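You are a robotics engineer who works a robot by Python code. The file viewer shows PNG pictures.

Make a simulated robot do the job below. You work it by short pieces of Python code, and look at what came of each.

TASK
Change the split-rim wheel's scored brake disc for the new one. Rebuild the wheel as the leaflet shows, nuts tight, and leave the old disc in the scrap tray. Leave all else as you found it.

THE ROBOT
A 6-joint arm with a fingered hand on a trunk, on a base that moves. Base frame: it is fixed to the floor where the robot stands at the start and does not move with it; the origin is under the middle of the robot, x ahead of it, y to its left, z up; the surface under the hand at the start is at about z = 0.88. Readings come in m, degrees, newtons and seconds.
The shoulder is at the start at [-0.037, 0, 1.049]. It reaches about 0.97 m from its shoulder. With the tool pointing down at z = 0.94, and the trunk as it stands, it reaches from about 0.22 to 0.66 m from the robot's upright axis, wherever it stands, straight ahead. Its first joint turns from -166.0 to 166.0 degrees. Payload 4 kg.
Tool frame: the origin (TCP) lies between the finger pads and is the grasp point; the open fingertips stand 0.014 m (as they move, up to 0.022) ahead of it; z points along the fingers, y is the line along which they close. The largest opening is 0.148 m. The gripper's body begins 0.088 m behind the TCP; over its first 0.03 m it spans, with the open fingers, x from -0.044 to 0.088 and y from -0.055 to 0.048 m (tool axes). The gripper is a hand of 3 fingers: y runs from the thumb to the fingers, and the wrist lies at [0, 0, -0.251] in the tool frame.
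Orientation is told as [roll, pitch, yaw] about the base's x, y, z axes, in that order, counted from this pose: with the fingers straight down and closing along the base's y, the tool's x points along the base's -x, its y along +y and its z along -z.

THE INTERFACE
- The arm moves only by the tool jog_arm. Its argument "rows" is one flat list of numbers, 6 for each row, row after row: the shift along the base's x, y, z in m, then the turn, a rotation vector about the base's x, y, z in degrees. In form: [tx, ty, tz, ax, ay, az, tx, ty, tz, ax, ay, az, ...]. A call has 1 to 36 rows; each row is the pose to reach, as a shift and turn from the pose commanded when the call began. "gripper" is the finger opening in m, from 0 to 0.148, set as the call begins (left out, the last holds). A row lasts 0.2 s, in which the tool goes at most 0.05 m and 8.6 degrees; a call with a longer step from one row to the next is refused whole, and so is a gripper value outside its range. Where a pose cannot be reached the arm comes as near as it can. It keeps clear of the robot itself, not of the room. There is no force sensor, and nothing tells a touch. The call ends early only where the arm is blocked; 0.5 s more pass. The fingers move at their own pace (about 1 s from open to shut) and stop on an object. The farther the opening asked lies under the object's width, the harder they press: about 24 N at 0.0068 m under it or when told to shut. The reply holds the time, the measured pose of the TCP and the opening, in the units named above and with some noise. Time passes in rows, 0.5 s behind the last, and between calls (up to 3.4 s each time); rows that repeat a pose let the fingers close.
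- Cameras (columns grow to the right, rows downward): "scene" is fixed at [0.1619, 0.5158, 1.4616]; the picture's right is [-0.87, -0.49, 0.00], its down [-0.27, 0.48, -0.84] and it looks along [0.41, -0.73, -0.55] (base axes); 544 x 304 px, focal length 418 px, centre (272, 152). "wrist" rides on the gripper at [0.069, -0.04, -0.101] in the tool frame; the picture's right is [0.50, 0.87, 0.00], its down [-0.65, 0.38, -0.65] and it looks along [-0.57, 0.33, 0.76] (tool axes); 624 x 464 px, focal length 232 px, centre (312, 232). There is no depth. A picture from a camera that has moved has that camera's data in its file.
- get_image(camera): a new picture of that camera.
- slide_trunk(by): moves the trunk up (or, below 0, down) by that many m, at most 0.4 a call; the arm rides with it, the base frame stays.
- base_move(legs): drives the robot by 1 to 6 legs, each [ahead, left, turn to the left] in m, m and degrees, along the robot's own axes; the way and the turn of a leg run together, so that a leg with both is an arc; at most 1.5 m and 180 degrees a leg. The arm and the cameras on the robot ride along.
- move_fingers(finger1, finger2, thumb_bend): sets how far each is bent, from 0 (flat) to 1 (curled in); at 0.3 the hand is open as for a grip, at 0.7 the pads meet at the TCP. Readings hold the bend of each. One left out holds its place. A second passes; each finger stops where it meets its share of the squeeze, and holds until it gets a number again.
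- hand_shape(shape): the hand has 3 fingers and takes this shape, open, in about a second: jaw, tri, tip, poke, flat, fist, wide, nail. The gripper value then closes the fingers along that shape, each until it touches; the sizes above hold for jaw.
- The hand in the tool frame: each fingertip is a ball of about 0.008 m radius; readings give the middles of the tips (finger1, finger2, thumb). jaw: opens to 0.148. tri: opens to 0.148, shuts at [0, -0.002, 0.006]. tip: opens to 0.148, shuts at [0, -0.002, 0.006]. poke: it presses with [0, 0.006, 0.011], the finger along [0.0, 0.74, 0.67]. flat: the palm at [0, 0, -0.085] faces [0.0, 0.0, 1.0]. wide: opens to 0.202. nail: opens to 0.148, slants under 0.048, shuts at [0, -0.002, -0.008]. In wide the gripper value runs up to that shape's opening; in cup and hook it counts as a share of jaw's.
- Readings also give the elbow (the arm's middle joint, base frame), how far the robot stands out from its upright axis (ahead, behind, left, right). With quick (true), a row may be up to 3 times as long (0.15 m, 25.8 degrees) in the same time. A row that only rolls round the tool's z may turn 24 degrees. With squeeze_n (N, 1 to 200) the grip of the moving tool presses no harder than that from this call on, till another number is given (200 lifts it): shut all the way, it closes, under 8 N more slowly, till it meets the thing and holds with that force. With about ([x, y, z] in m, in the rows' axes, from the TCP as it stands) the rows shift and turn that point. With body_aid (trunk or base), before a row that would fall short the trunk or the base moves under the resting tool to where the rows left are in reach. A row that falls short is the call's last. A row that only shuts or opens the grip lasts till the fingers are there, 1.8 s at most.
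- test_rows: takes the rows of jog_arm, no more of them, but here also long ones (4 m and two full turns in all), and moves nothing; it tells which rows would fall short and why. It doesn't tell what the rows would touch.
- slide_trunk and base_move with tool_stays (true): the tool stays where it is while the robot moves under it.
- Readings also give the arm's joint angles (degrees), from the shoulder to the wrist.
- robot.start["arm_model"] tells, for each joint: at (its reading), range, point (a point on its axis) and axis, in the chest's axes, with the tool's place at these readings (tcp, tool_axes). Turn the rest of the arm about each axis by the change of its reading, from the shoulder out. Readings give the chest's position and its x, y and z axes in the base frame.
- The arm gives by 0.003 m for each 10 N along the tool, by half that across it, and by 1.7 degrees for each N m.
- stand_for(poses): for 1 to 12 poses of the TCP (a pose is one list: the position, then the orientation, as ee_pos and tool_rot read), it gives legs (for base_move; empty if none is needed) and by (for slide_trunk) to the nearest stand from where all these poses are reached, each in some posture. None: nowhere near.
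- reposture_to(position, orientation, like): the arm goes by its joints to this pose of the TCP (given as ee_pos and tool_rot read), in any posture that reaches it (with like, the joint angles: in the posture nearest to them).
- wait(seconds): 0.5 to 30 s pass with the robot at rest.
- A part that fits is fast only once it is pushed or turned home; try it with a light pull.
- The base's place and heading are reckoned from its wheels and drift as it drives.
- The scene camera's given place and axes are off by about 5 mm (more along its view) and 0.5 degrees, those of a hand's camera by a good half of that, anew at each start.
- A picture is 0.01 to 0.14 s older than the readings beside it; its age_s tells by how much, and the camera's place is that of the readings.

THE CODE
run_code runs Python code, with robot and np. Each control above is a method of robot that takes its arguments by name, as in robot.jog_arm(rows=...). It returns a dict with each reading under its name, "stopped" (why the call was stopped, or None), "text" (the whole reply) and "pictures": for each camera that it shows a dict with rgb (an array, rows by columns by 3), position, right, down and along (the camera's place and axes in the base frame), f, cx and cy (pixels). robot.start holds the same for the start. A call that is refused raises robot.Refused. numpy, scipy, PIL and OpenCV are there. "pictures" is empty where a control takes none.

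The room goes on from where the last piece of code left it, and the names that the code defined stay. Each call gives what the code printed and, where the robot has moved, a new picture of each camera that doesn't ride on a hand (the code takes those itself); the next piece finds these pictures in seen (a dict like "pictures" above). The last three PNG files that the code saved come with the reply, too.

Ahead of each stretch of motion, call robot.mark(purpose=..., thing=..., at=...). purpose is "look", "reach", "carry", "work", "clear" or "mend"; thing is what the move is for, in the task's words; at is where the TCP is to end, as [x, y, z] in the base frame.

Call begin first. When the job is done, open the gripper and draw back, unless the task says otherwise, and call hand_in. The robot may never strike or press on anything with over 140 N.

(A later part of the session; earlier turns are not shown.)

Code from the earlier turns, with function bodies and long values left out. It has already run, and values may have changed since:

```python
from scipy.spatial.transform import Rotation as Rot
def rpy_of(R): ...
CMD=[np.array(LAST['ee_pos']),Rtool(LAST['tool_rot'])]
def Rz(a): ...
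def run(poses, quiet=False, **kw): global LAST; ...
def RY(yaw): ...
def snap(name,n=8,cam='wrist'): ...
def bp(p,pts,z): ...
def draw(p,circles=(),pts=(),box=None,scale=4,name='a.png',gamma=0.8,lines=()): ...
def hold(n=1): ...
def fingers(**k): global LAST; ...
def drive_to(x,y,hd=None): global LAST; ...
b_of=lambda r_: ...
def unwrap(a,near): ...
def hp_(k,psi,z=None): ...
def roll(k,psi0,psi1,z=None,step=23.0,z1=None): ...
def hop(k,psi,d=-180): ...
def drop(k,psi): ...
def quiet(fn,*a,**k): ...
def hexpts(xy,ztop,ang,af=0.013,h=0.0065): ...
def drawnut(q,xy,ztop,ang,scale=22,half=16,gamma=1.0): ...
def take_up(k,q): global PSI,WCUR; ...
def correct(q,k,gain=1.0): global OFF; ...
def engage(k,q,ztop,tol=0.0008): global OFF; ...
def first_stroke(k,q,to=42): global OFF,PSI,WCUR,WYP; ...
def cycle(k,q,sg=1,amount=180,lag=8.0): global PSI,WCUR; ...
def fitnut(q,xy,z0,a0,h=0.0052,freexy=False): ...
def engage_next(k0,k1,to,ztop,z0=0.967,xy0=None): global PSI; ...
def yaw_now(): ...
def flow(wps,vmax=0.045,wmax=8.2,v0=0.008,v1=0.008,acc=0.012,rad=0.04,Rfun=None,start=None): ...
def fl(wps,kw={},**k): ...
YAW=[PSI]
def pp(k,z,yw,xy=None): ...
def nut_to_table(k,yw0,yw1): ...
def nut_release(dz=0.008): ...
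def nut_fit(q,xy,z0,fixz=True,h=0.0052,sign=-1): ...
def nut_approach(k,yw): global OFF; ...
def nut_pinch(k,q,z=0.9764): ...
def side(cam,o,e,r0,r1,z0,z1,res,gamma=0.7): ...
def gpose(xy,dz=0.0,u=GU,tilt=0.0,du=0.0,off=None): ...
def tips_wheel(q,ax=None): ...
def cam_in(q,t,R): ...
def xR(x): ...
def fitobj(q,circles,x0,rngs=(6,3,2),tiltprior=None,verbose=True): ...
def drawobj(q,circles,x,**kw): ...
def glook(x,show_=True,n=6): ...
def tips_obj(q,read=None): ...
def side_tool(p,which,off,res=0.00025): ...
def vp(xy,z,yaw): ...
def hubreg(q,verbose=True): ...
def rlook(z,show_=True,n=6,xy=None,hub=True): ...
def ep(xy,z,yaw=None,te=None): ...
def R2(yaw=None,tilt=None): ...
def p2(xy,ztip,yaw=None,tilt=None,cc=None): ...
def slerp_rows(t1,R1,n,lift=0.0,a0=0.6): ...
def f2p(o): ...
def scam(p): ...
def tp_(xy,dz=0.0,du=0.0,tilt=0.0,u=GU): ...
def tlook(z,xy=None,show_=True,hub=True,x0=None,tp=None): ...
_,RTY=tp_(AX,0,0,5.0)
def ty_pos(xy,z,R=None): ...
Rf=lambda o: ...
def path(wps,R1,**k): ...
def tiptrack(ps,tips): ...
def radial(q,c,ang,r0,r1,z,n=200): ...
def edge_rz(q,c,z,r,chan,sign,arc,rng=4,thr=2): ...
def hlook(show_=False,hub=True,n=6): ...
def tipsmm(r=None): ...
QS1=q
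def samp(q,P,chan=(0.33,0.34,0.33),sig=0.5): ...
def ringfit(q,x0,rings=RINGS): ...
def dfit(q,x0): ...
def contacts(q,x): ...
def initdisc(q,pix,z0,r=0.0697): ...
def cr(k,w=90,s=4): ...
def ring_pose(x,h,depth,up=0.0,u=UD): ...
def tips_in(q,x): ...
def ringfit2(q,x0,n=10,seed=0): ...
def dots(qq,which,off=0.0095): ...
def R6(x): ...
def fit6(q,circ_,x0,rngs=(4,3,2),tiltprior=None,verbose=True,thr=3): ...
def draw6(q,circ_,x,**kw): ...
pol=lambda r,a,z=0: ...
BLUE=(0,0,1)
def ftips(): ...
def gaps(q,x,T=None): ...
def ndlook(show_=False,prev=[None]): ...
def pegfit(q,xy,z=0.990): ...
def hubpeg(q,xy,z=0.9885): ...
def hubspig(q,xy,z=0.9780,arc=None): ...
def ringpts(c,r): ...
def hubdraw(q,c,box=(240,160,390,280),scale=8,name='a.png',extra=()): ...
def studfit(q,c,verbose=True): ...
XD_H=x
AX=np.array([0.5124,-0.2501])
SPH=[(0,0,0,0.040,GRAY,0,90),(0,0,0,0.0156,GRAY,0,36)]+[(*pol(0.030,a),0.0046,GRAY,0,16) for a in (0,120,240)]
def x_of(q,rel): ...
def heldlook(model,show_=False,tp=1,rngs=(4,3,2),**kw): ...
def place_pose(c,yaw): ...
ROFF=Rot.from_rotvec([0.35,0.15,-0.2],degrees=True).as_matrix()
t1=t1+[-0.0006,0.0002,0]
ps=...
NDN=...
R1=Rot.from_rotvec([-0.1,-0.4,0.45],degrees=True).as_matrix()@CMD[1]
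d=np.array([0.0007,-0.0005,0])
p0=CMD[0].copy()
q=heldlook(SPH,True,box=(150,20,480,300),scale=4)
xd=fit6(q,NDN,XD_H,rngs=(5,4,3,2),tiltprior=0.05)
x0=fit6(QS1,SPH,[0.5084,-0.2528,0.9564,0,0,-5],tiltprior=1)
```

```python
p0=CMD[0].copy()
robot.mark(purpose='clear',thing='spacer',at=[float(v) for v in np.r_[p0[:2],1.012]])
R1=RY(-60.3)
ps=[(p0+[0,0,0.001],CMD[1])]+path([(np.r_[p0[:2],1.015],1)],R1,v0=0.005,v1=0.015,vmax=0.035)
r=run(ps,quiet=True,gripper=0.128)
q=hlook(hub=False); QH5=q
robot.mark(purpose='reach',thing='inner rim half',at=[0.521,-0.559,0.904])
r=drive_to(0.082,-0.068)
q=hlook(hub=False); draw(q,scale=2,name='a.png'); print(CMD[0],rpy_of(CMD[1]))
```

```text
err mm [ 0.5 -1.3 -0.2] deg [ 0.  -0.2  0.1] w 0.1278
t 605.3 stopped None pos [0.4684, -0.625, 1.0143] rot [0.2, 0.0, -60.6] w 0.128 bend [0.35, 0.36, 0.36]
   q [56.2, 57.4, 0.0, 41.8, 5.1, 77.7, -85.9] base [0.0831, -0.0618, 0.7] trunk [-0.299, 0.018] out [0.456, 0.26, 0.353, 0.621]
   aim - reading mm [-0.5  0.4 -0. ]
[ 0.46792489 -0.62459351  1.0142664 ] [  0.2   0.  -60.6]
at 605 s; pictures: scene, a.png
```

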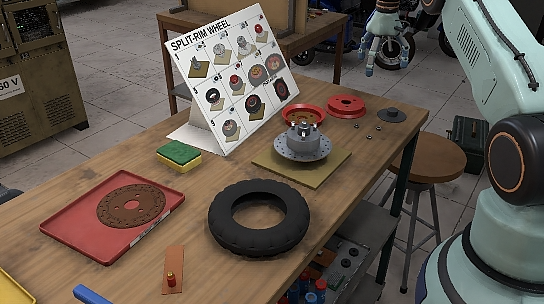

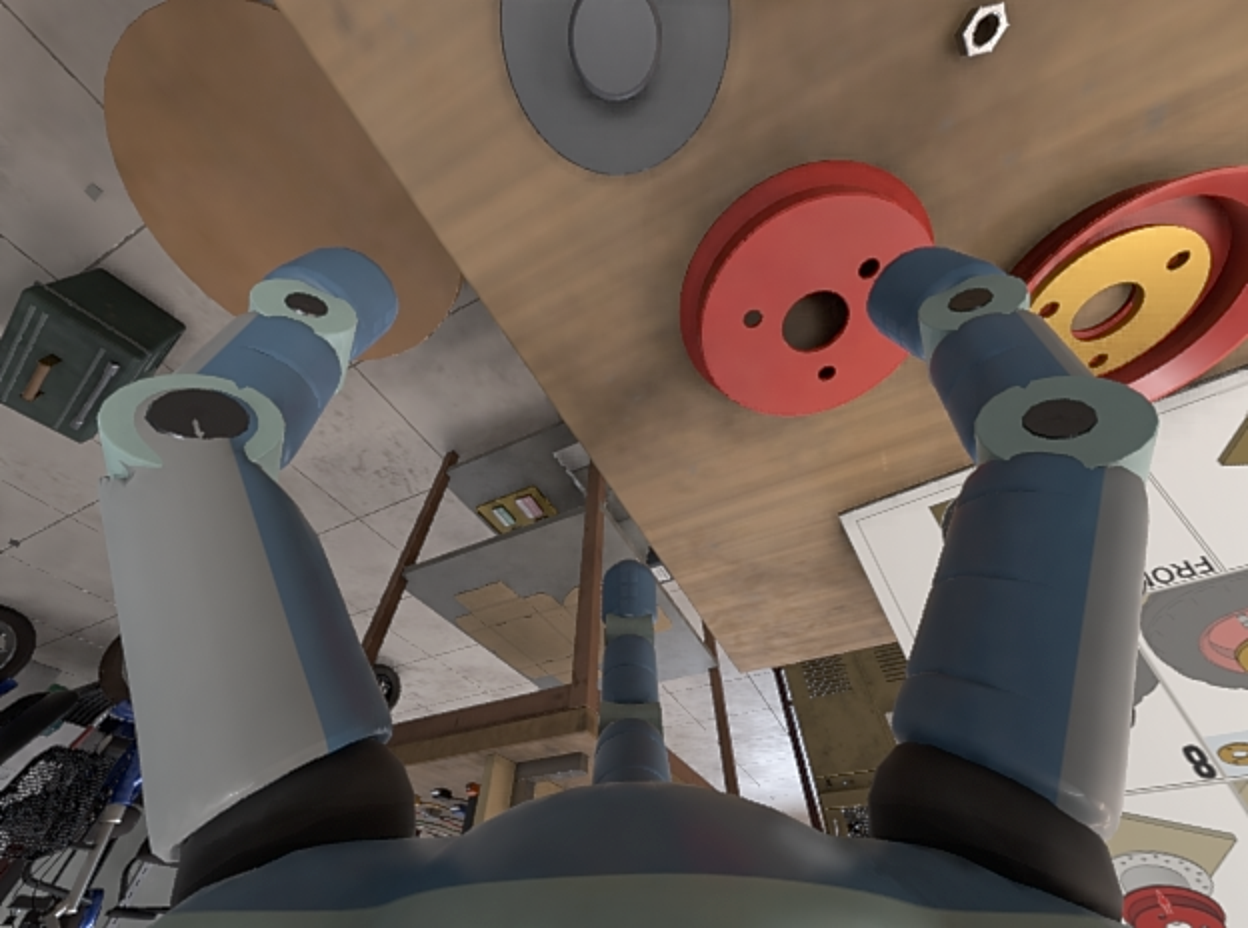

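```python
RCH=(1,-0.5,-0.5)
IRH=[(0,0,0,0.0545,(1,0,0),0,90),(0,0,-0.0205,0.0628,RCH,-1,40,(100,210)),(0,0,0,0.0156,(1,0,0),1,30)]+[(*pol(0.030,a),0.0046,(1,0,0),1,14) for a in (0,120,240)]
c=bp(q,np.array([[814/2,321/2]]),0.9025)[0][0]
x=fit6(q,IRH,[*c,0,0,-5],rngs=(4,3,2),tiltprior=0.1,thr=2)
DRIFT2=x[:2]-np.array([0.5179,-0.5615]); print('drift',DRIFT2)
p0=CMD[0].copy(); YAW[0]=-60.6; off=CMD[0]-q['tcp']
goal=np.r_[x[:2]+[0.0012,0.0005],0.9035]+off*[1,1,0]
ps=flow([(goal+[0,0,0.05],-60),(goal+[0,0,0.014],-60,0.022),(goal,-60,0.01)],v0=0.012,v1=0.004,rad=0.025)
print([np.round(p,3).tolist() for p,R in ps])
r=run(ps,quiet=True,gripper=0.128); YAW[0]=-60
q=hlook(hub=False); x=fit6(q,IRH,x,rngs=(6,4,3,2),tiltprior=0.3,thr=2); print('cmd-prior',np.round((CMD[0]-q['tcp'])*1000,1))
draw6(q,IRH,x,scale=2,gamma=0.9);
```

```text
fit [ 0.5289 -0.557   0.9011] tilt [-0.01 -0.01] yaw -4.25 n 193 res 0.30 | in hand [ 30.6  85.5 114. ] axis [0.  0.2] ang 123.7
drift [0.0109683  0.00454795]
[[0.477, -0.615, 1.006], [0.491, -0.598, 0.991], [0.51, -0.577, 0.973], [0.525, -0.56, 0.956], [0.529, -0.555, 0.938], [0.529, -0.555, 0.921], [0.529, -0.555, 0.911], [0.529, -0.555, 0.904]]
   err mm [-0.8  0.9  0.6] deg [ 0.  -0.2 -0.1] w 0.1281
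  fit [ 0.5274 -0.5563  0.9029] tilt [ 0.07 -0.08] yaw -4.36 n 202 res 0.38 | in hand [-0.4 -2.5  0.4] axis [-0.1  0.1] ang 124.3
cmd-prior [-0.4 -0.5  0.1]
at 607 s; pictures: scene, a.png
```

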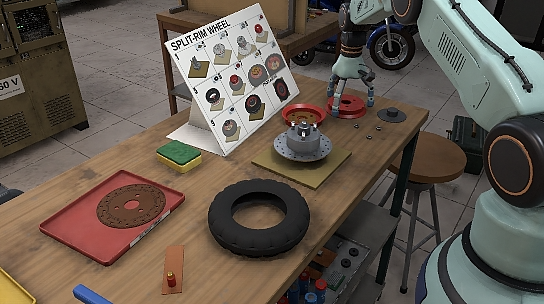

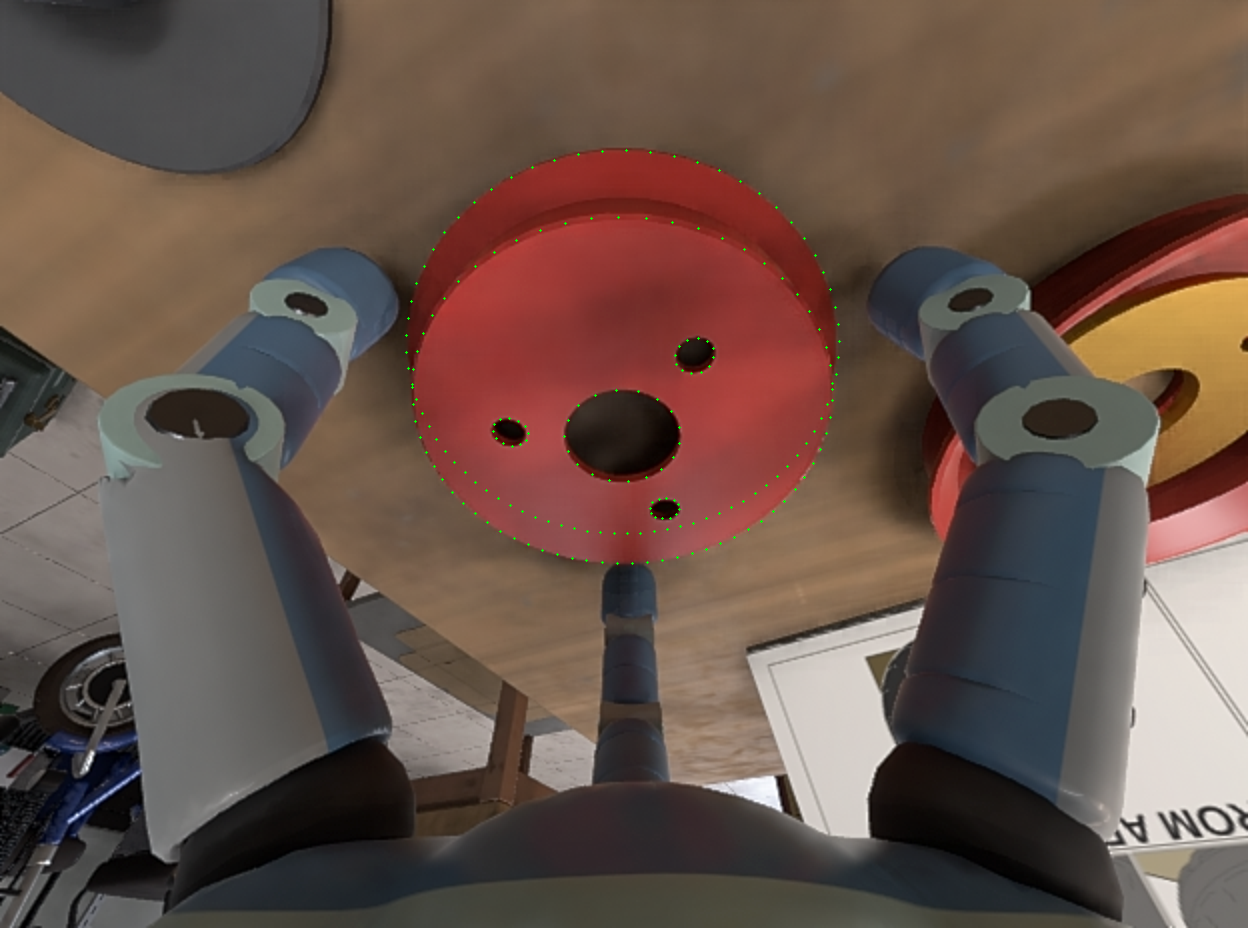

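```python
r=run(hold(1),quiet=True,gripper=0.09); print(r['bend'])
q=hlook(hub=False); x=fit6(q,IRH,x,rngs=(6,4,3,2),tiltprior=0.5,thr=2)
HREL=[q['R'].T@(x[:3]-q['tcp']),q['R'].T@R6(x)]
AX=np.array([0.515,-0.248])
t1,R1=place_pose([*AX,0.9845],-4.5); t1=t1+[0,-0.0008,0]
p0=CMD[0].copy()
robot.mark(purpose='carry',thing='inner rim half',at=[float(AX[0]),float(AX[1]),0.959])
ps=[(p0+[0,0,0.002],CMD[1])]+path([(p0+[0,0,0.065],0.1,0.03),(np.r_[t1[:2]+[0.005,-0.14],1.027],0.8),(np.r_[t1[:2],1.027],1),(t1+[0,0,0.012],1,0.018),(t1,1,0.008)],R1,v0=0.008,v1=0.004,rad=0.022,vmax=0.04)
print([np.round(p,3).tolist() for p,R in ps])
r=run(ps,quiet=True)
q=heldlook(IRH,True); QI4=q
NDN2=[(0,0,0,0.070,BLUE,0,50,(115,200))]+[(*pol(0.062,a+15),0.0025,BLUE,0,8) for a in range(120,200,30)]
c=hubspig(q,q['x'][:2],arc=(-130,70)); c2=hubpeg(q,c); print('spigot',np.round(c,4),'peg',np.round(c2,4),'rim',np.round(q['x'],4))
hubdraw(q,q['x'][:2],name='b.png')
```

```text
err mm [-0.9  0.7  0.9] deg [-0.  -0.1 -0.1] w 0.1021
[0.43, 0.43, 0.44]
  fit [ 0.5271 -0.5559  0.9031] tilt [ 0.12 -0.13] yaw -4.61 n 201 res 0.35 | in hand [ 0.2 -2.4  0.6] axis [-0.1 -0. ] ang 124.6
[[0.529, -0.555, 0.906], [0.529, -0.555, 0.917], [0.529, -0.555, 0.941], [0.529, -0.547, 0.968], [0.527, -0.515, 0.983], [0.526, -0.478, 0.995], [0.524, -0.442, 1.008], [0.523, -0.405, 1.021], [0.521, -0.368, 1.027], [0.52, -0.329, 1.027], [0.519, -0.291, 1.027], [0.518, -0.262, 1.027], [0.517, -0.248, 1.017], [0.517, -0.248, 1.001], [0.517, -0.248, 0.992], [0.517, -0.248, 0.985]]
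   err mm [ 0.2  0.4 -1.3] deg [ 0.1 -0.2 -0.2] w 0.1019
  fit [ 0.5157 -0.2483  0.9831] tilt [0.01 0.02] yaw -4.95 n 201 res 0.47 | in hand [ 0.  -2.   0.7] axis [-0.   0.2] ang 124.8
   cmd-prior [-0.2 -0.4  1.3] t 612.1
spigot [ 0.5147 -0.2486] peg [ 0.5133 -0.2483] rim [ 0.5157 -0.2483  0.9831  0.013   0.0224 -4.9478]
at 612 s; pictures: scene, a.png, b.png
```

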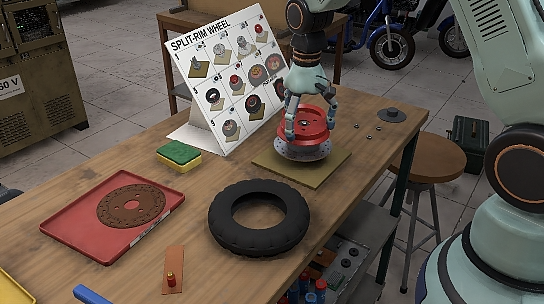

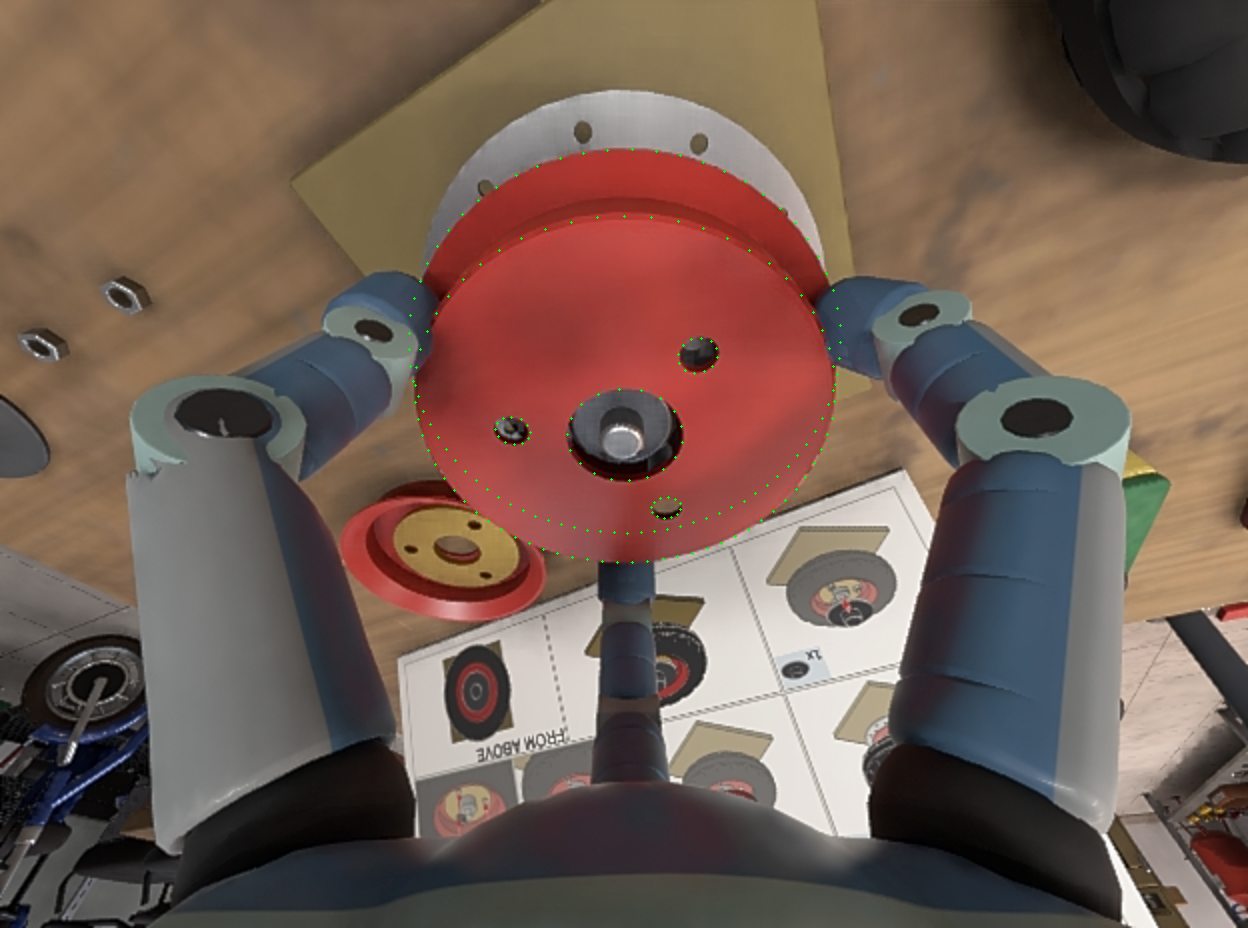

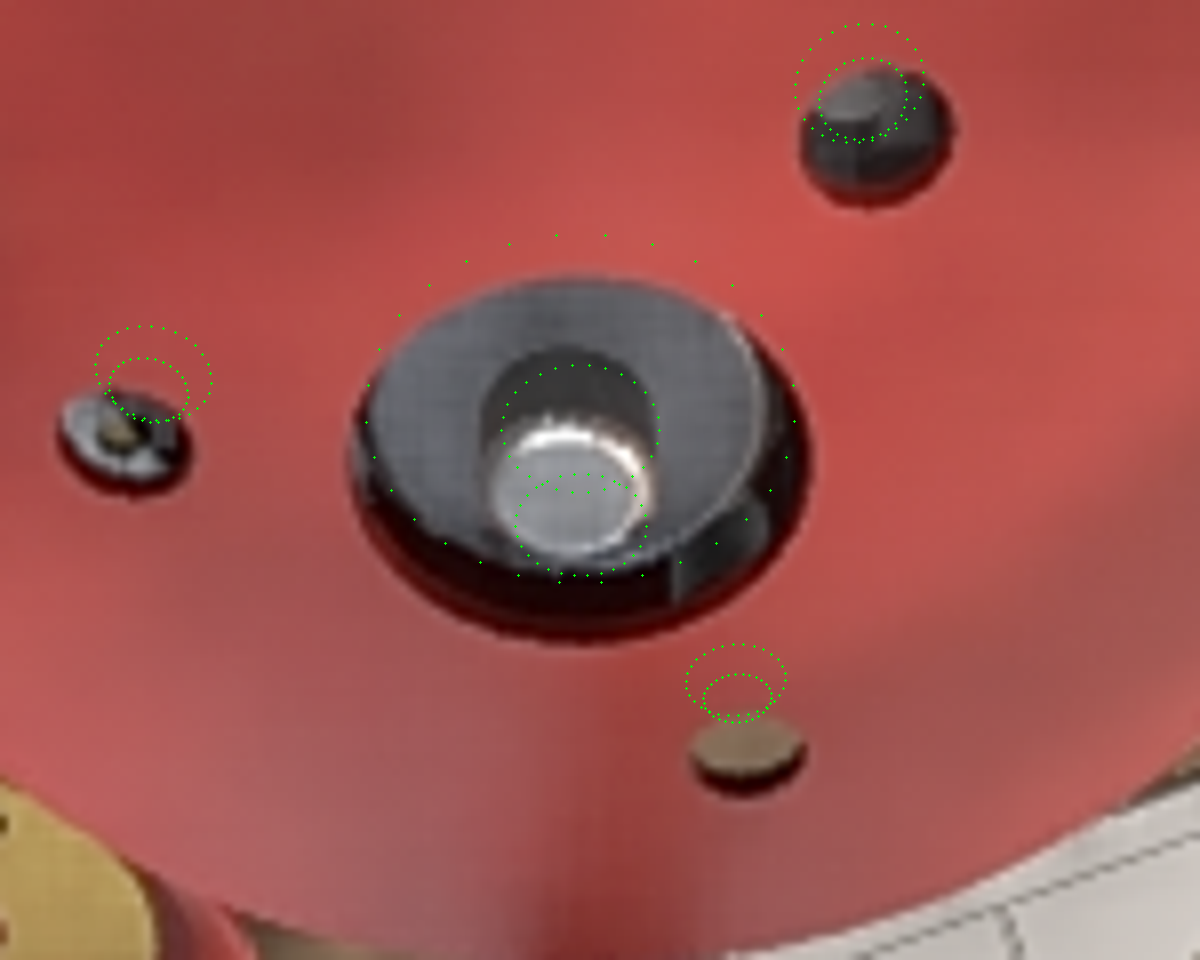

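```python
xd=fit6(q,NDN2,[0.514,-0.2481,0.927,0,0,-5],rngs=(5,4,3,2),tiltprior=0.05)
p0=CMD[0].copy(); d=np.array([-0.0017,-0.0002,0])
dy=np.clip(xd[5]-q['x'][5],-1,1); print(dy); R1=Rz(dy)@CMD[1]
r=run([(p0+d+[0,0,dz],R1) for dz in (-0.0005,-0.003,-0.007,-0.012)],quiet=True)
q=heldlook(IRH); c=hubspig(q,q['x'][:2]); m,ang=studfit(q,c); print('hub-rim',np.round((m-q['x'][:2])*1000,2))
hubdraw(q,m,name='b.png')
```

```text
fit [ 0.5142 -0.248   0.9272] tilt [-0.  0.] yaw -4.81 n 72 res 0.08 | in hand [ 1.1 -3.3 56.6] axis [-0.   0.2] ang 124.7
0.13683320515049058
   err mm [ 0.6 -0.4 -1. ] deg [ 0.1 -0.2 -0.3] w 0.1018
  fit [ 0.5149 -0.2493  0.9711] tilt [-0.28 -0.88] yaw -6.46 n 196 res 0.41 | in hand [ 0.3 -2.   1.3] axis [ 0.6 -0.4] ang 126.4
   cmd-prior [-1.3  0.6  0.7] t 613.2
  studs [ 0.5151 -0.2485] r [0.0303 0.0303 0.0303] ang [-124.8   -4.8  115.3]
hub-rim [0.15 0.72]
at 613 s; pictures: scene, b.png
```

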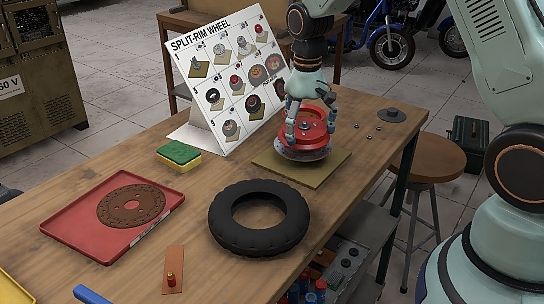

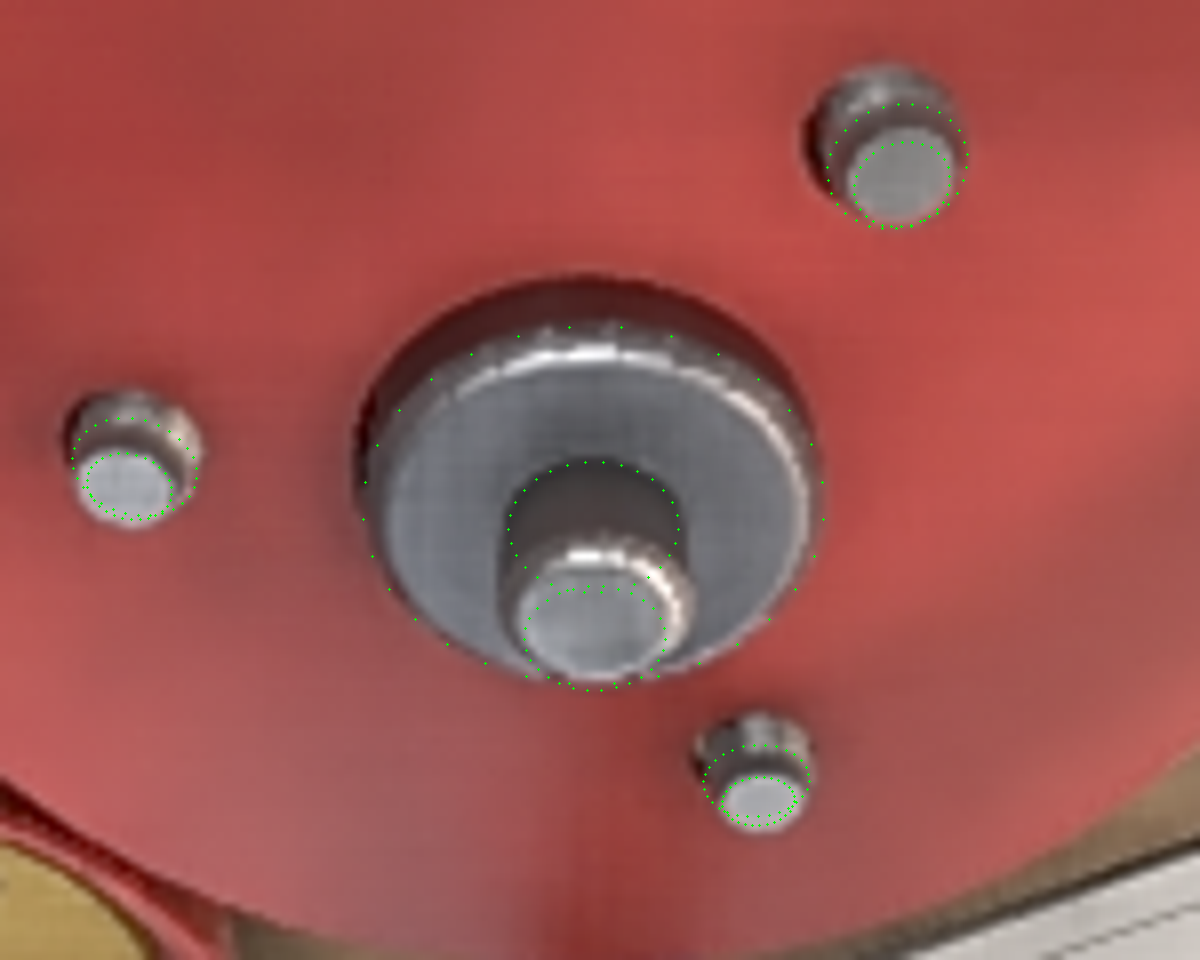

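```python
p0=CMD[0].copy(); d=np.array([0.0001,0.0005,0])
r=run([(p0+d+[0,0,dz],CMD[1]) for dz in (-0.005,-0.010,-0.013)],quiet=True)
q=heldlook(IRH,True); QI5=q; c=hubspig(q,q['x'][:2]); m,ang=studfit(q,c); print('hub-rim',np.round((m-q['x'][:2])*1000,2))
AX=np.array([0.5146,-0.2484]); TH=[-124.8,-4.8,115.2]
print('hub in hand now',np.round(q['R'].T@(np.r_[m,0.977]-q['tcp'])*1000,1),'disc z',fit6(q,NDN2[:1],[*AX,0.927,0,0,-5],tiltprior=0.05,verbose=False)[2])
a=snap('s_t2',8,'scene'); sc=scam(a)
```

```text
err mm [ 0.8  0.4 -0.8] deg [ 0.2 -0.1 -0.3] w 0.1019
  fit [ 0.515  -0.2481  0.9585] tilt [-0.05 -1.19] yaw -5.70 n 184 res 0.43 | in hand [ 0.4 -1.8  1.1] axis [ 0.7 -0.9] ang 125.6
   cmd-prior [-1.2  0.1  0.4] t 614.1
  studs [ 0.515  -0.2473] r [0.0303 0.0303 0.0303] ang [-124.7   -4.8  115.2]
hub-rim [-0.    0.76]
hub in hand now [  1.1  -1.4 -17.4] disc z 0.9272138415371842
at 614 s; pictures: scene, a.png
```

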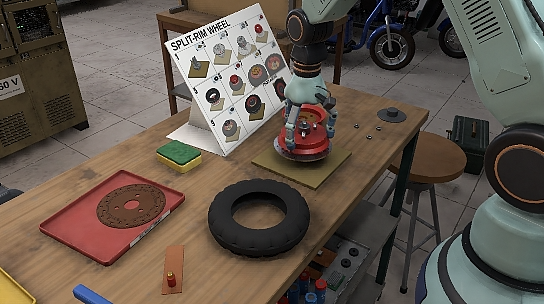

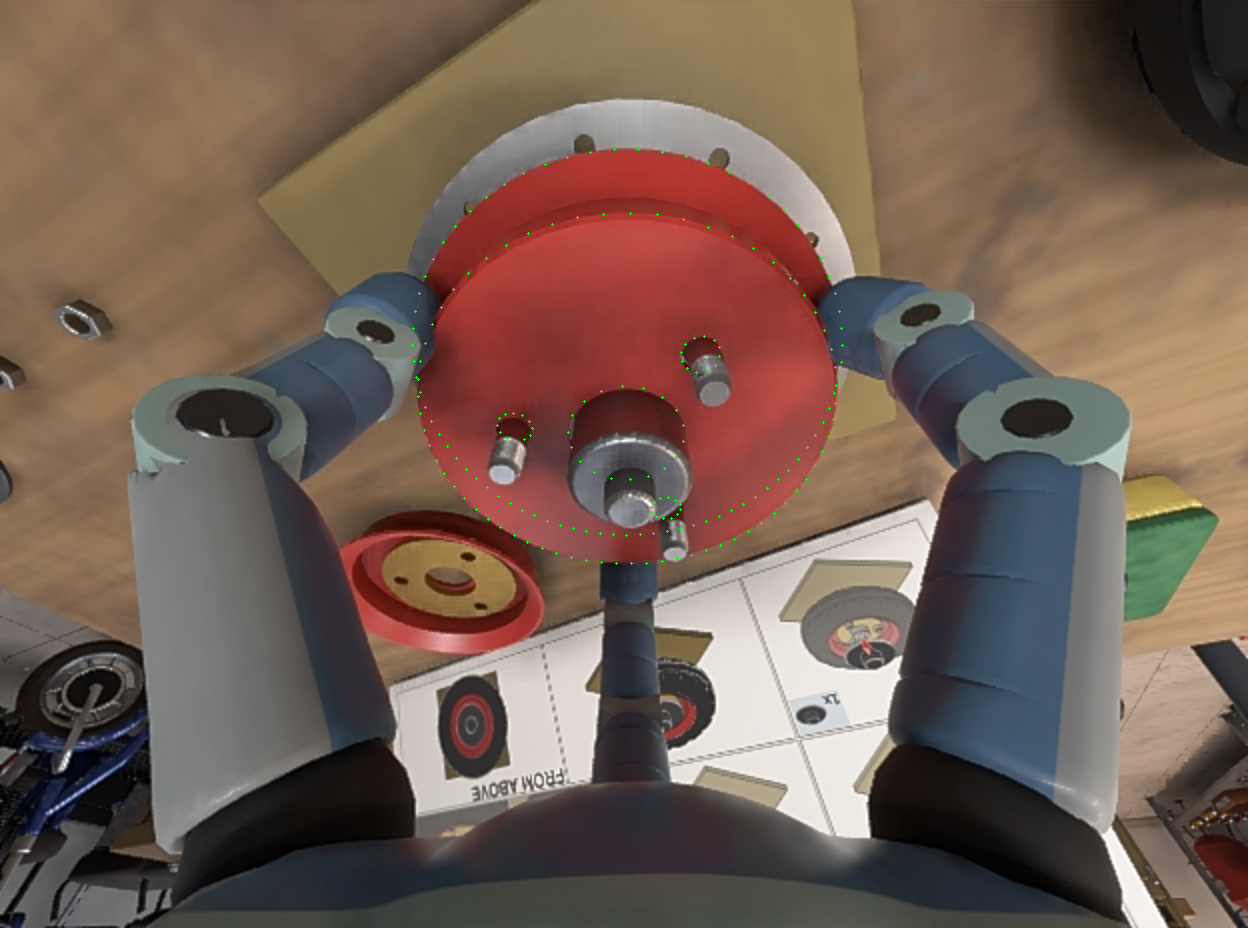

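```python
AX=np.array([0.5148,-0.2480])
def w2n(p): return AX+Rz(0.5)[:2,:2]@(np.array(p)[:2]-[0.5086,-0.2530])
TYXY=w2n([0.4809,-0.004]); print(TYXY)
RT0=tp_(AX,0,0,0)[1]
def tyre_pre(xy,z): return np.r_[xy,z]-RT0@np.array([0.0007,-0.070,0.0209])
goal=tyre_pre(TYXY,0.9212)+[0.0003,-0.0008,0]
p0=CMD[0].copy()
robot.mark(purpose='clear',thing='inner rim half',at=[float(v) for v in p0+[0,0,0.06]])
ps=[(p0+[0,0,0.001],CMD[1])]+path([(np.r_[p0[:2],1.025],0.0,0.03),(goal+[-0.003,-0.10,0.095],0.75),(goal+[0,0,0.08],1),(goal+[0,0,0.02],1,0.025),(goal,1,0.012)],RT0,v0=0.005,v1=0.005,rad=0.028)
rho=0.064; tiptrack(ps,[[rho*0.866,rho*0.5,0.006],[-rho*0.866,rho*0.5,0.006],[0,-rho,0.006]])
robot.mark(purpose='reach',thing='tyre',at=[float(v) for v in goal])
r=run(ps,quiet=True,gripper=0.112)
q=tlook(0.921,xy=TYXY,hub=False)
```

```text
[0.48492815 0.00074879]
[ 0.516 -0.247  0.961] [[0.515, -0.183, 0.955], [0.571, -0.279, 0.955], [0.46, -0.28, 0.955]]
[ 0.516 -0.247  0.97 ] [[0.515, -0.183, 0.964], [0.571, -0.279, 0.964], [0.46, -0.28, 0.964]]
[ 0.516 -0.247  0.992] [[0.515, -0.183, 0.986], [0.571, -0.279, 0.986], [0.46, -0.28, 0.986]]
[ 0.516 -0.24   1.018] [[0.515, -0.176, 1.012], [0.572, -0.271, 1.012], [0.461, -0.273, 1.013]]
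[ 0.517 -0.206  1.022] [[0.513, -0.142, 1.014], [0.575, -0.234, 1.015], [0.464, -0.242, 1.02]]
[ 0.519 -0.163  1.019] [[0.51, -0.101, 1.009], [0.578, -0.188, 1.011], [0.468, -0.203, 1.02]]
[ 0.521 -0.12   1.016] [[0.507, -0.059, 1.004], [0.581, -0.141, 1.006], [0.473, -0.163, 1.021]]
[ 0.523 -0.077  1.013] [[0.504, -0.017, 0.999], [0.583, -0.095, 1.001], [0.478, -0.123, 1.022]]
[ 0.524 -0.034  1.009] [[0.501, 0.024, 0.994], [0.585, -0.049, 0.996], [0.483, -0.082, 1.021]]
[0.526 0.008 1.003] [[0.499, 0.064, 0.987], [0.587, -0.004, 0.988], [0.487, -0.041, 1.018]]
[0.527 0.042 0.997] [[0.498, 0.097, 0.98], [0.588, 0.033, 0.981], [0.49, -0.008, 1.013]]
[0.527 0.058 0.979] [[0.497, 0.113, 0.962], [0.588, 0.05, 0.962], [0.492, 0.007, 0.996]]
[0.527 0.06  0.955] [[0.497, 0.114, 0.938], [0.589, 0.051, 0.938], [0.492, 0.009, 0.972]]
[0.527 0.06  0.937] [[0.497, 0.114, 0.92], [0.589, 0.051, 0.92], [0.492, 0.009, 0.954]]
[0.527 0.06  0.925] [[0.497, 0.114, 0.908], [0.589, 0.051, 0.908], [0.492, 0.009, 0.942]]
[0.527 0.06  0.916] [[0.497, 0.114, 0.899], [0.589, 0.051, 0.899], [0.492, 0.009, 0.933]]
   err mm [-0.3 -0.2  0.4] deg [0.1 0.2 0.1] w 0.1099
  obj [0.4829 0.001  0.9208] tilt xy [-0.01  0.1 ] n [46, 23] res 0.11
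  droop -0.1 side 0.1 tyre-hub mm [-31.9 249. ] hub off [0. 0.] cmd-prior [ 0.6  0.6 -1.1] rot dev 0.11 in hand [  3.3 -69.1  22. ] [0.4, 0.4, 0.4]
    f1 r 0.1124 ang 83.2 z 0.9528
    f2 r 0.1163 ang 25.4 z 0.9530
    th r 0.0107 ang 39.6 z 0.9873
at 618 s; pictures: scene, a.png
```

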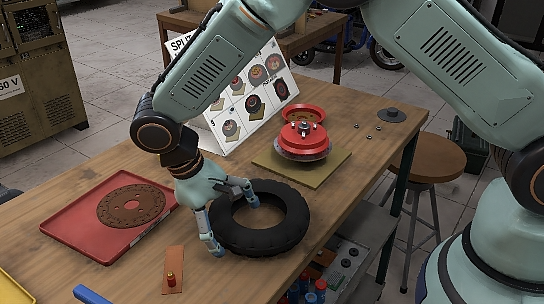

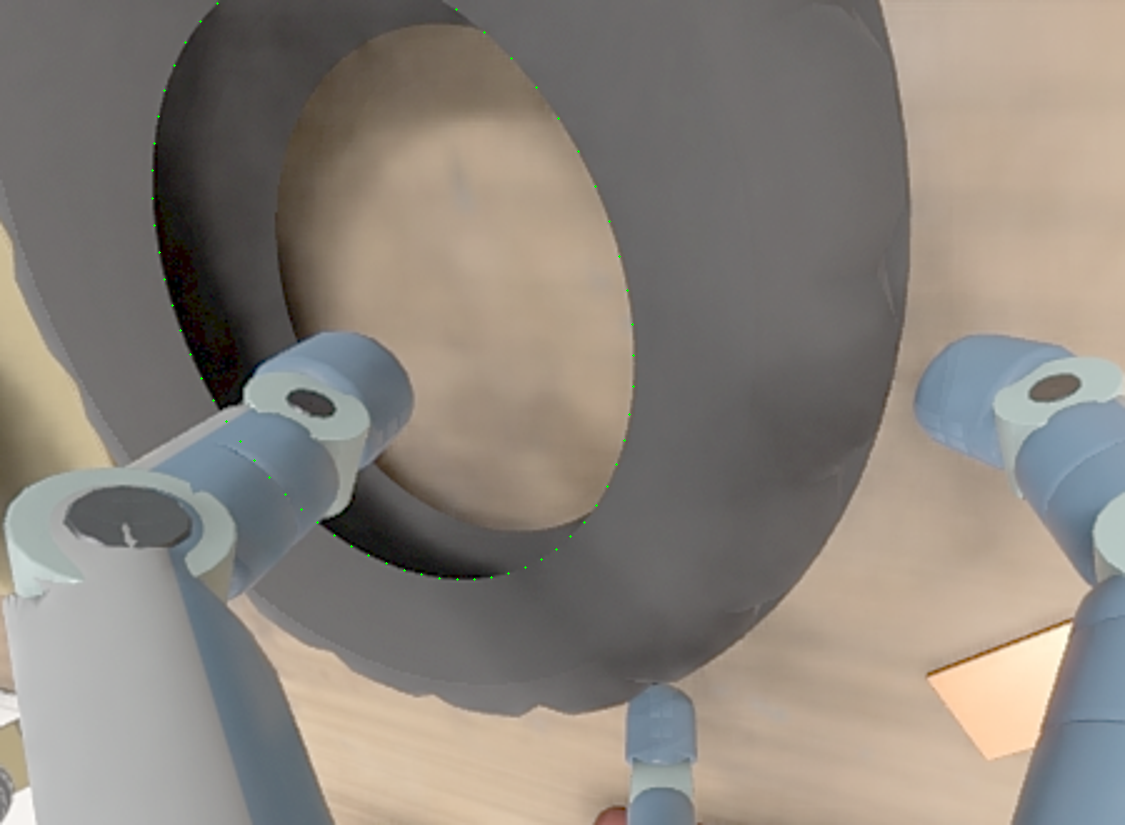

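```python
r=run([(CMD[0]+CMD[1]@[0.0027,0.0009,0.0011],CMD[1])],quiet=True)
r=fingers(finger1=b_of(0.042),finger2=b_of(0.042),thumb_bend=0.78)
q=tlook(0.921,xy=TYXY,hub=False); print(np.round(np.degrees(np.arcsin(q['rel'][1][:2,2])),2))
```

```text
err mm [-0.4  0.4  1.1] deg [0.1 0.2 0.1] w 0.1099
  fingers None [0.5, 0.5, 0.64] [[37.9, 23.8, 6.5], [-37.6, 24.6, 5.9], [0.1, -25.8, 8.6]] [0.5237, 0.0609, 0.916]
  obj [ 0.48   -0.0033  0.9205] tilt xy [-0.47  0.09] n [44, 17] res 0.15
  droop -0.4 side -0.2 tyre-hub mm [-34.8 244.7] hub off [0. 0.] cmd-prior [ 0.4  0.5 -2.3] rot dev 0.13 in hand [  0.6 -74.6  24.2] [0.5, 0.5, 0.64]
    f1 r 0.1053 ang 76.4 z 0.9559
    f2 r 0.1063 ang 34.6 z 0.9557
    th r 0.0511 ang 55.0 z 0.9710
[  0.39 -20.44]
at 620 s; pictures: scene, a.png
```

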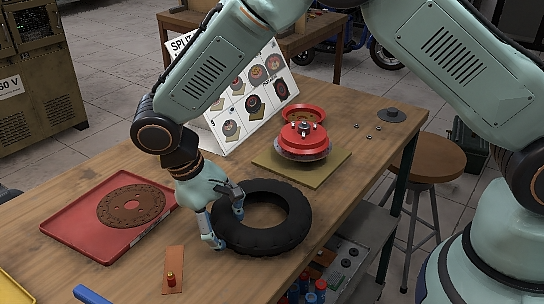

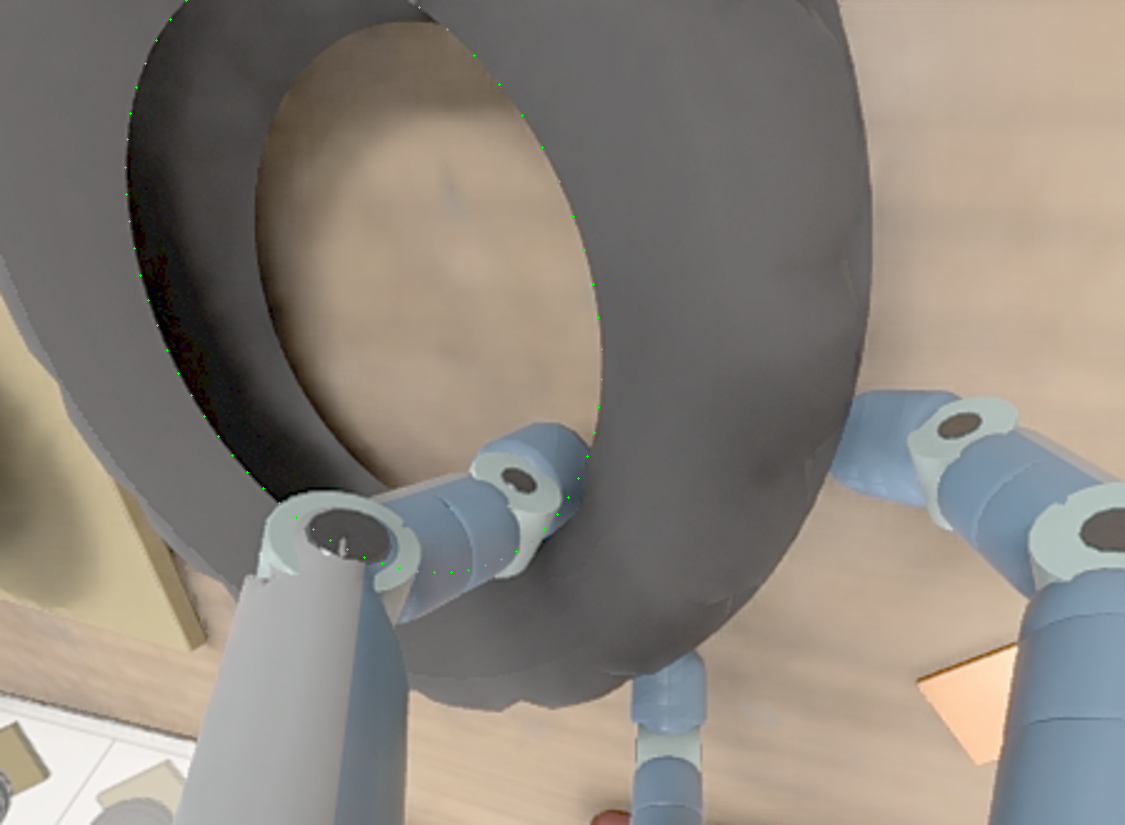

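```python
robot.mark(purpose='mend',thing='tyre',at=[float(v) for v in CMD[0]])
r=fingers(finger1=0.42,finger2=0.42,thumb_bend=0.58)
q=tlook(0.921,xy=[0.48,-0.0033],hub=False,show_=False)
dv=q['rel'][0]-np.array([0.0005,-0.0695,0.0200]); print(dv)
r=run([(CMD[0]+CMD[1]@dv,CMD[1])],quiet=True)
r=fingers(finger1=b_of(0.040),finger2=b_of(0.040),thumb_bend=0.78)
q=tlook(0.921,xy=[0.48,-0.0033],hub=False); print(np.round(np.degrees(np.arcsin(q['rel'][1][:2,2])),2))
```

```text
fingers None [0.42, 0.42, 0.56] [[52.5, 31.4, 6.0], [-52.0, 30.7, 5.7], [-0.5, -33.2, 5.9]] [0.5254, 0.0598, 0.9159]
  obj [ 0.481  -0.0038  0.9208] tilt xy [-0.1   0.05] n [38, 24] res 0.16
  droop -0.1 side -0.0 tyre-hub mm [-33.8 244.2] hub off [0. 0.] cmd-prior [-0.4  1.4 -0.9] rot dev 0.06 in hand [  0.6 -74.7  22.6] [0.42, 0.42, 0.56]
    f1 r 0.1172 ang 81.8 z 0.9515
    f2 r 0.1170 ang 28.8 z 0.9516
    th r 0.0448 ang 54.1 z 0.9744
[ 0.00010179 -0.00520415  0.00263682]
   err mm [-0.7 -0.5  0.5] deg [0.1 0.2 0.1] w 0.0669
  fingers None [0.46, 0.46, 0.65] [[44.0, 26.4, 6.1], [-44.0, 27.7, 5.7], [-0.5, -21.3, 8.8]] [0.5211, 0.0558, 0.9157]
  obj [ 0.4799 -0.0042  0.9208] tilt xy [-0.17  0.22] n [48, 18] res 0.15
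  droop -0.3 side 0.1 tyre-hub mm [-34.9 243.8] hub off [0. 0.] cmd-prior [ 0.3  1.5 -1.5] rot dev 0.10 in hand [  0.7 -69.8  20.7] [0.46, 0.46, 0.65]
    f1 r 0.1045 ang 80.0 z 0.9533
    f2 r 0.1063 ang 30.7 z 0.9531
    th r 0.0496 ang 54.1 z 0.9675
[  0.11 -20.64]
at 623 s; pictures: scene, a.png
```

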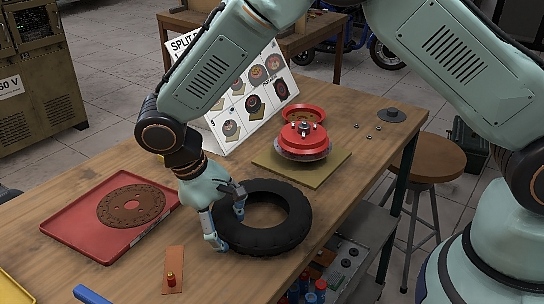

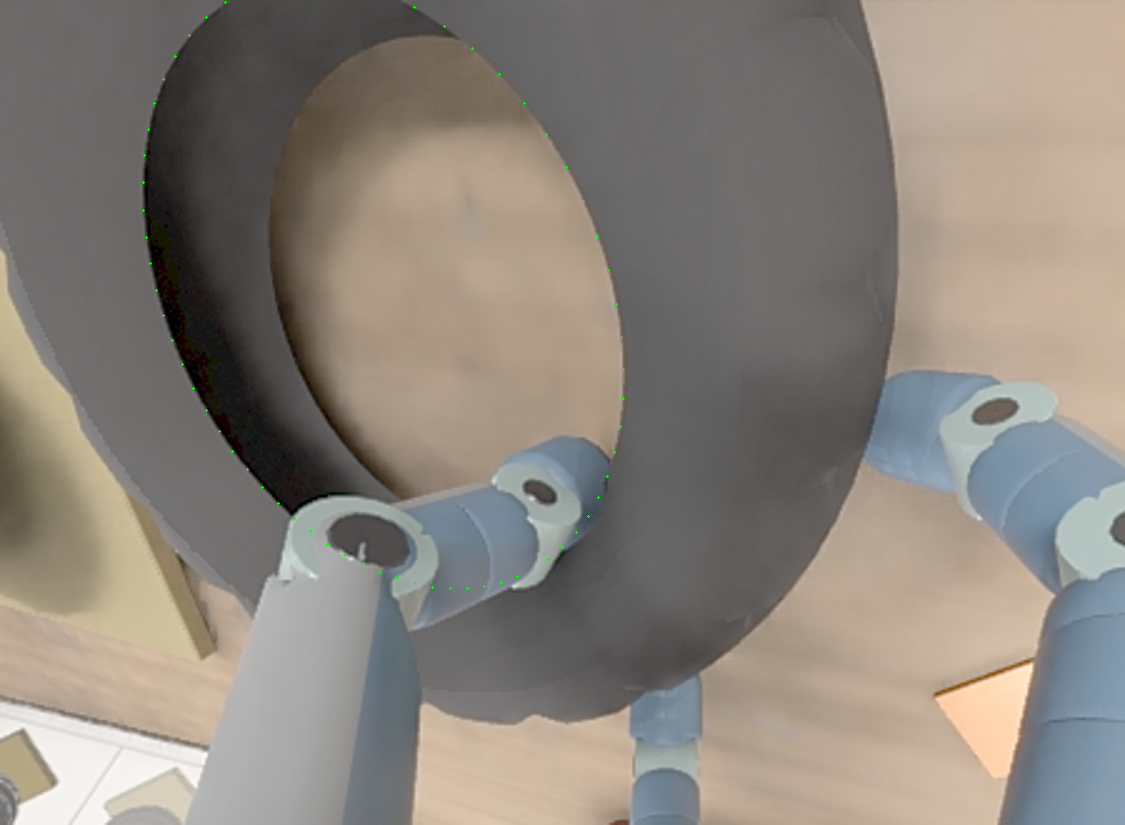

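```python
robot.mark(purpose='carry',thing='tyre',at=[0.556,-0.188,0.97])
t1=np.r_[0.4799,-0.0042,0.948]-RTY@np.array([0.0006,-0.0685,0.029])+[0,0.0005,0.0015]
r=run(slerp_rows(t1,RTY,5),quiet=True)
q=tlook(0.947,xy=[0.4799,-0.0042],hub=False); print(np.round(np.degrees(np.arcsin(q['rel'][1][:2,2])),2))
```

```text
err mm [-0.2  1.1  1.5] deg [ 0.6 -0.3 -0. ] w 0.0507
  obj [ 0.4798 -0.0038  0.9505] tilt xy [ 0.92 -0.56] n [49, 13] res 0.12
  droop 1.1 side 0.1 tyre-hub mm [-35.  244.2] hub off [0. 0.] cmd-prior [-0.1 -0.1 -1.2] rot dev 0.65 in hand [  0.7 -69.   28.6] [0.47, 0.46, 0.65]
    f1 r 0.1054 ang 79.7 z 0.9515
    f2 r 0.1065 ang 30.6 z 0.9509
    th r 0.0504 ang 54.4 z 0.9704
[  0.04 -26.43]
at 624 s; pictures: scene, a.png
```

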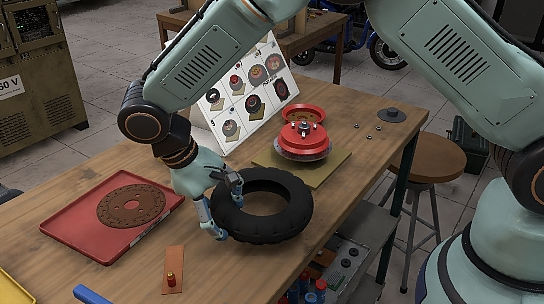

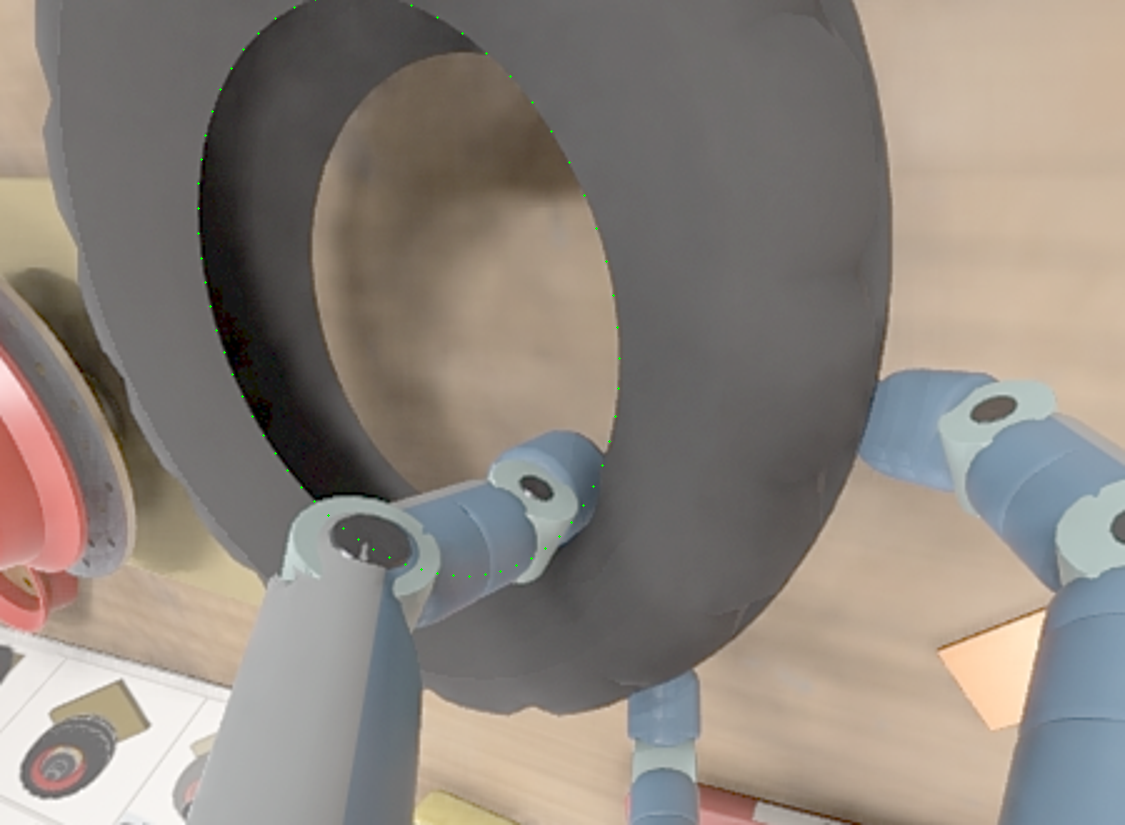

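```python
TY_REL=np.array([0.0007,-0.069,0.0286]); RTY6=tp_(AX,0,0,6.0)[1]
tp6=lambda xy,z:np.r_[xy,z]-RTY6@TY_REL+[-0.0002,-0.0003,0]
p0=CMD[0].copy()
ps=path([(tp6([0.483,-0.03],1.03),0.6,0.035),(tp6(AX+[-0.012,0.11],1.05),1,0.04),(tp6(AX,1.05),1,0.04),(tp6(AX,1.015),1,0.018),(tp6(AX,1.004),1,0.008)],RTY6,vmax=0.038,acc=0.008,v0=0.006,v1=0.004,rad=0.025)
for p,R in ps: print(np.round(p+R@TY_REL,3),end=' ')
r=run(ps,quiet=True)
q=tlook(1.004,hub=False); print(np.round(np.degrees(np.arcsin(q['rel'][1][:2,2])),2))
c=hubspig(q,AX); m,ang=studfit(q,c); print('spigot',np.round(c,4),'hub - tyre',np.round((m-q['x'][:2])*1000,1))
```

```text
[ 0.48  -0.007  0.959] [ 0.481 -0.013  0.976] [ 0.482 -0.021  1.   ] [ 0.484 -0.038  1.028] [ 0.491 -0.073  1.038] [ 0.497 -0.109  1.044] [ 0.503 -0.146  1.049] [ 0.507 -0.183  1.05 ] [ 0.511 -0.215  1.05 ] [ 0.514 -0.239  1.049] [ 0.515 -0.248  1.035] [ 0.515 -0.248  1.02 ] [ 0.515 -0.248  1.011] [ 0.515 -0.248  1.004]    err mm [ 1.4  0.8 -0.3] deg [ 0.1  0.  -0. ] w 0.0507
  obj [ 0.5165 -0.2481  1.0023] tilt xy [ 0.95 -0.17] n [54, 18] res 0.23
  droop 0.9 side 0.4 tyre-hub mm [ 1.7 -0.1] hub off [0. 0.] cmd-prior [-1.6 -0.2  0.1] rot dev 0.12 in hand [  0.5 -68.2  29.9] [0.47, 0.47, 0.65]
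    f1 r 0.1052 ang 79.9 z 0.9501
    f2 r 0.1060 ang 30.5 z 0.9504
    th r 0.0503 ang 54.6 z 0.9707
[ -0.27 -27.75]
  studs [ 0.5143 -0.2479] r [0.0302 0.0302 0.0304] ang [-124.8   -5.1  115.1]
spigot [ 0.5145 -0.2469] hub - tyre [-2.2  0.2]
at 627 s; pictures: scene, a.png
```

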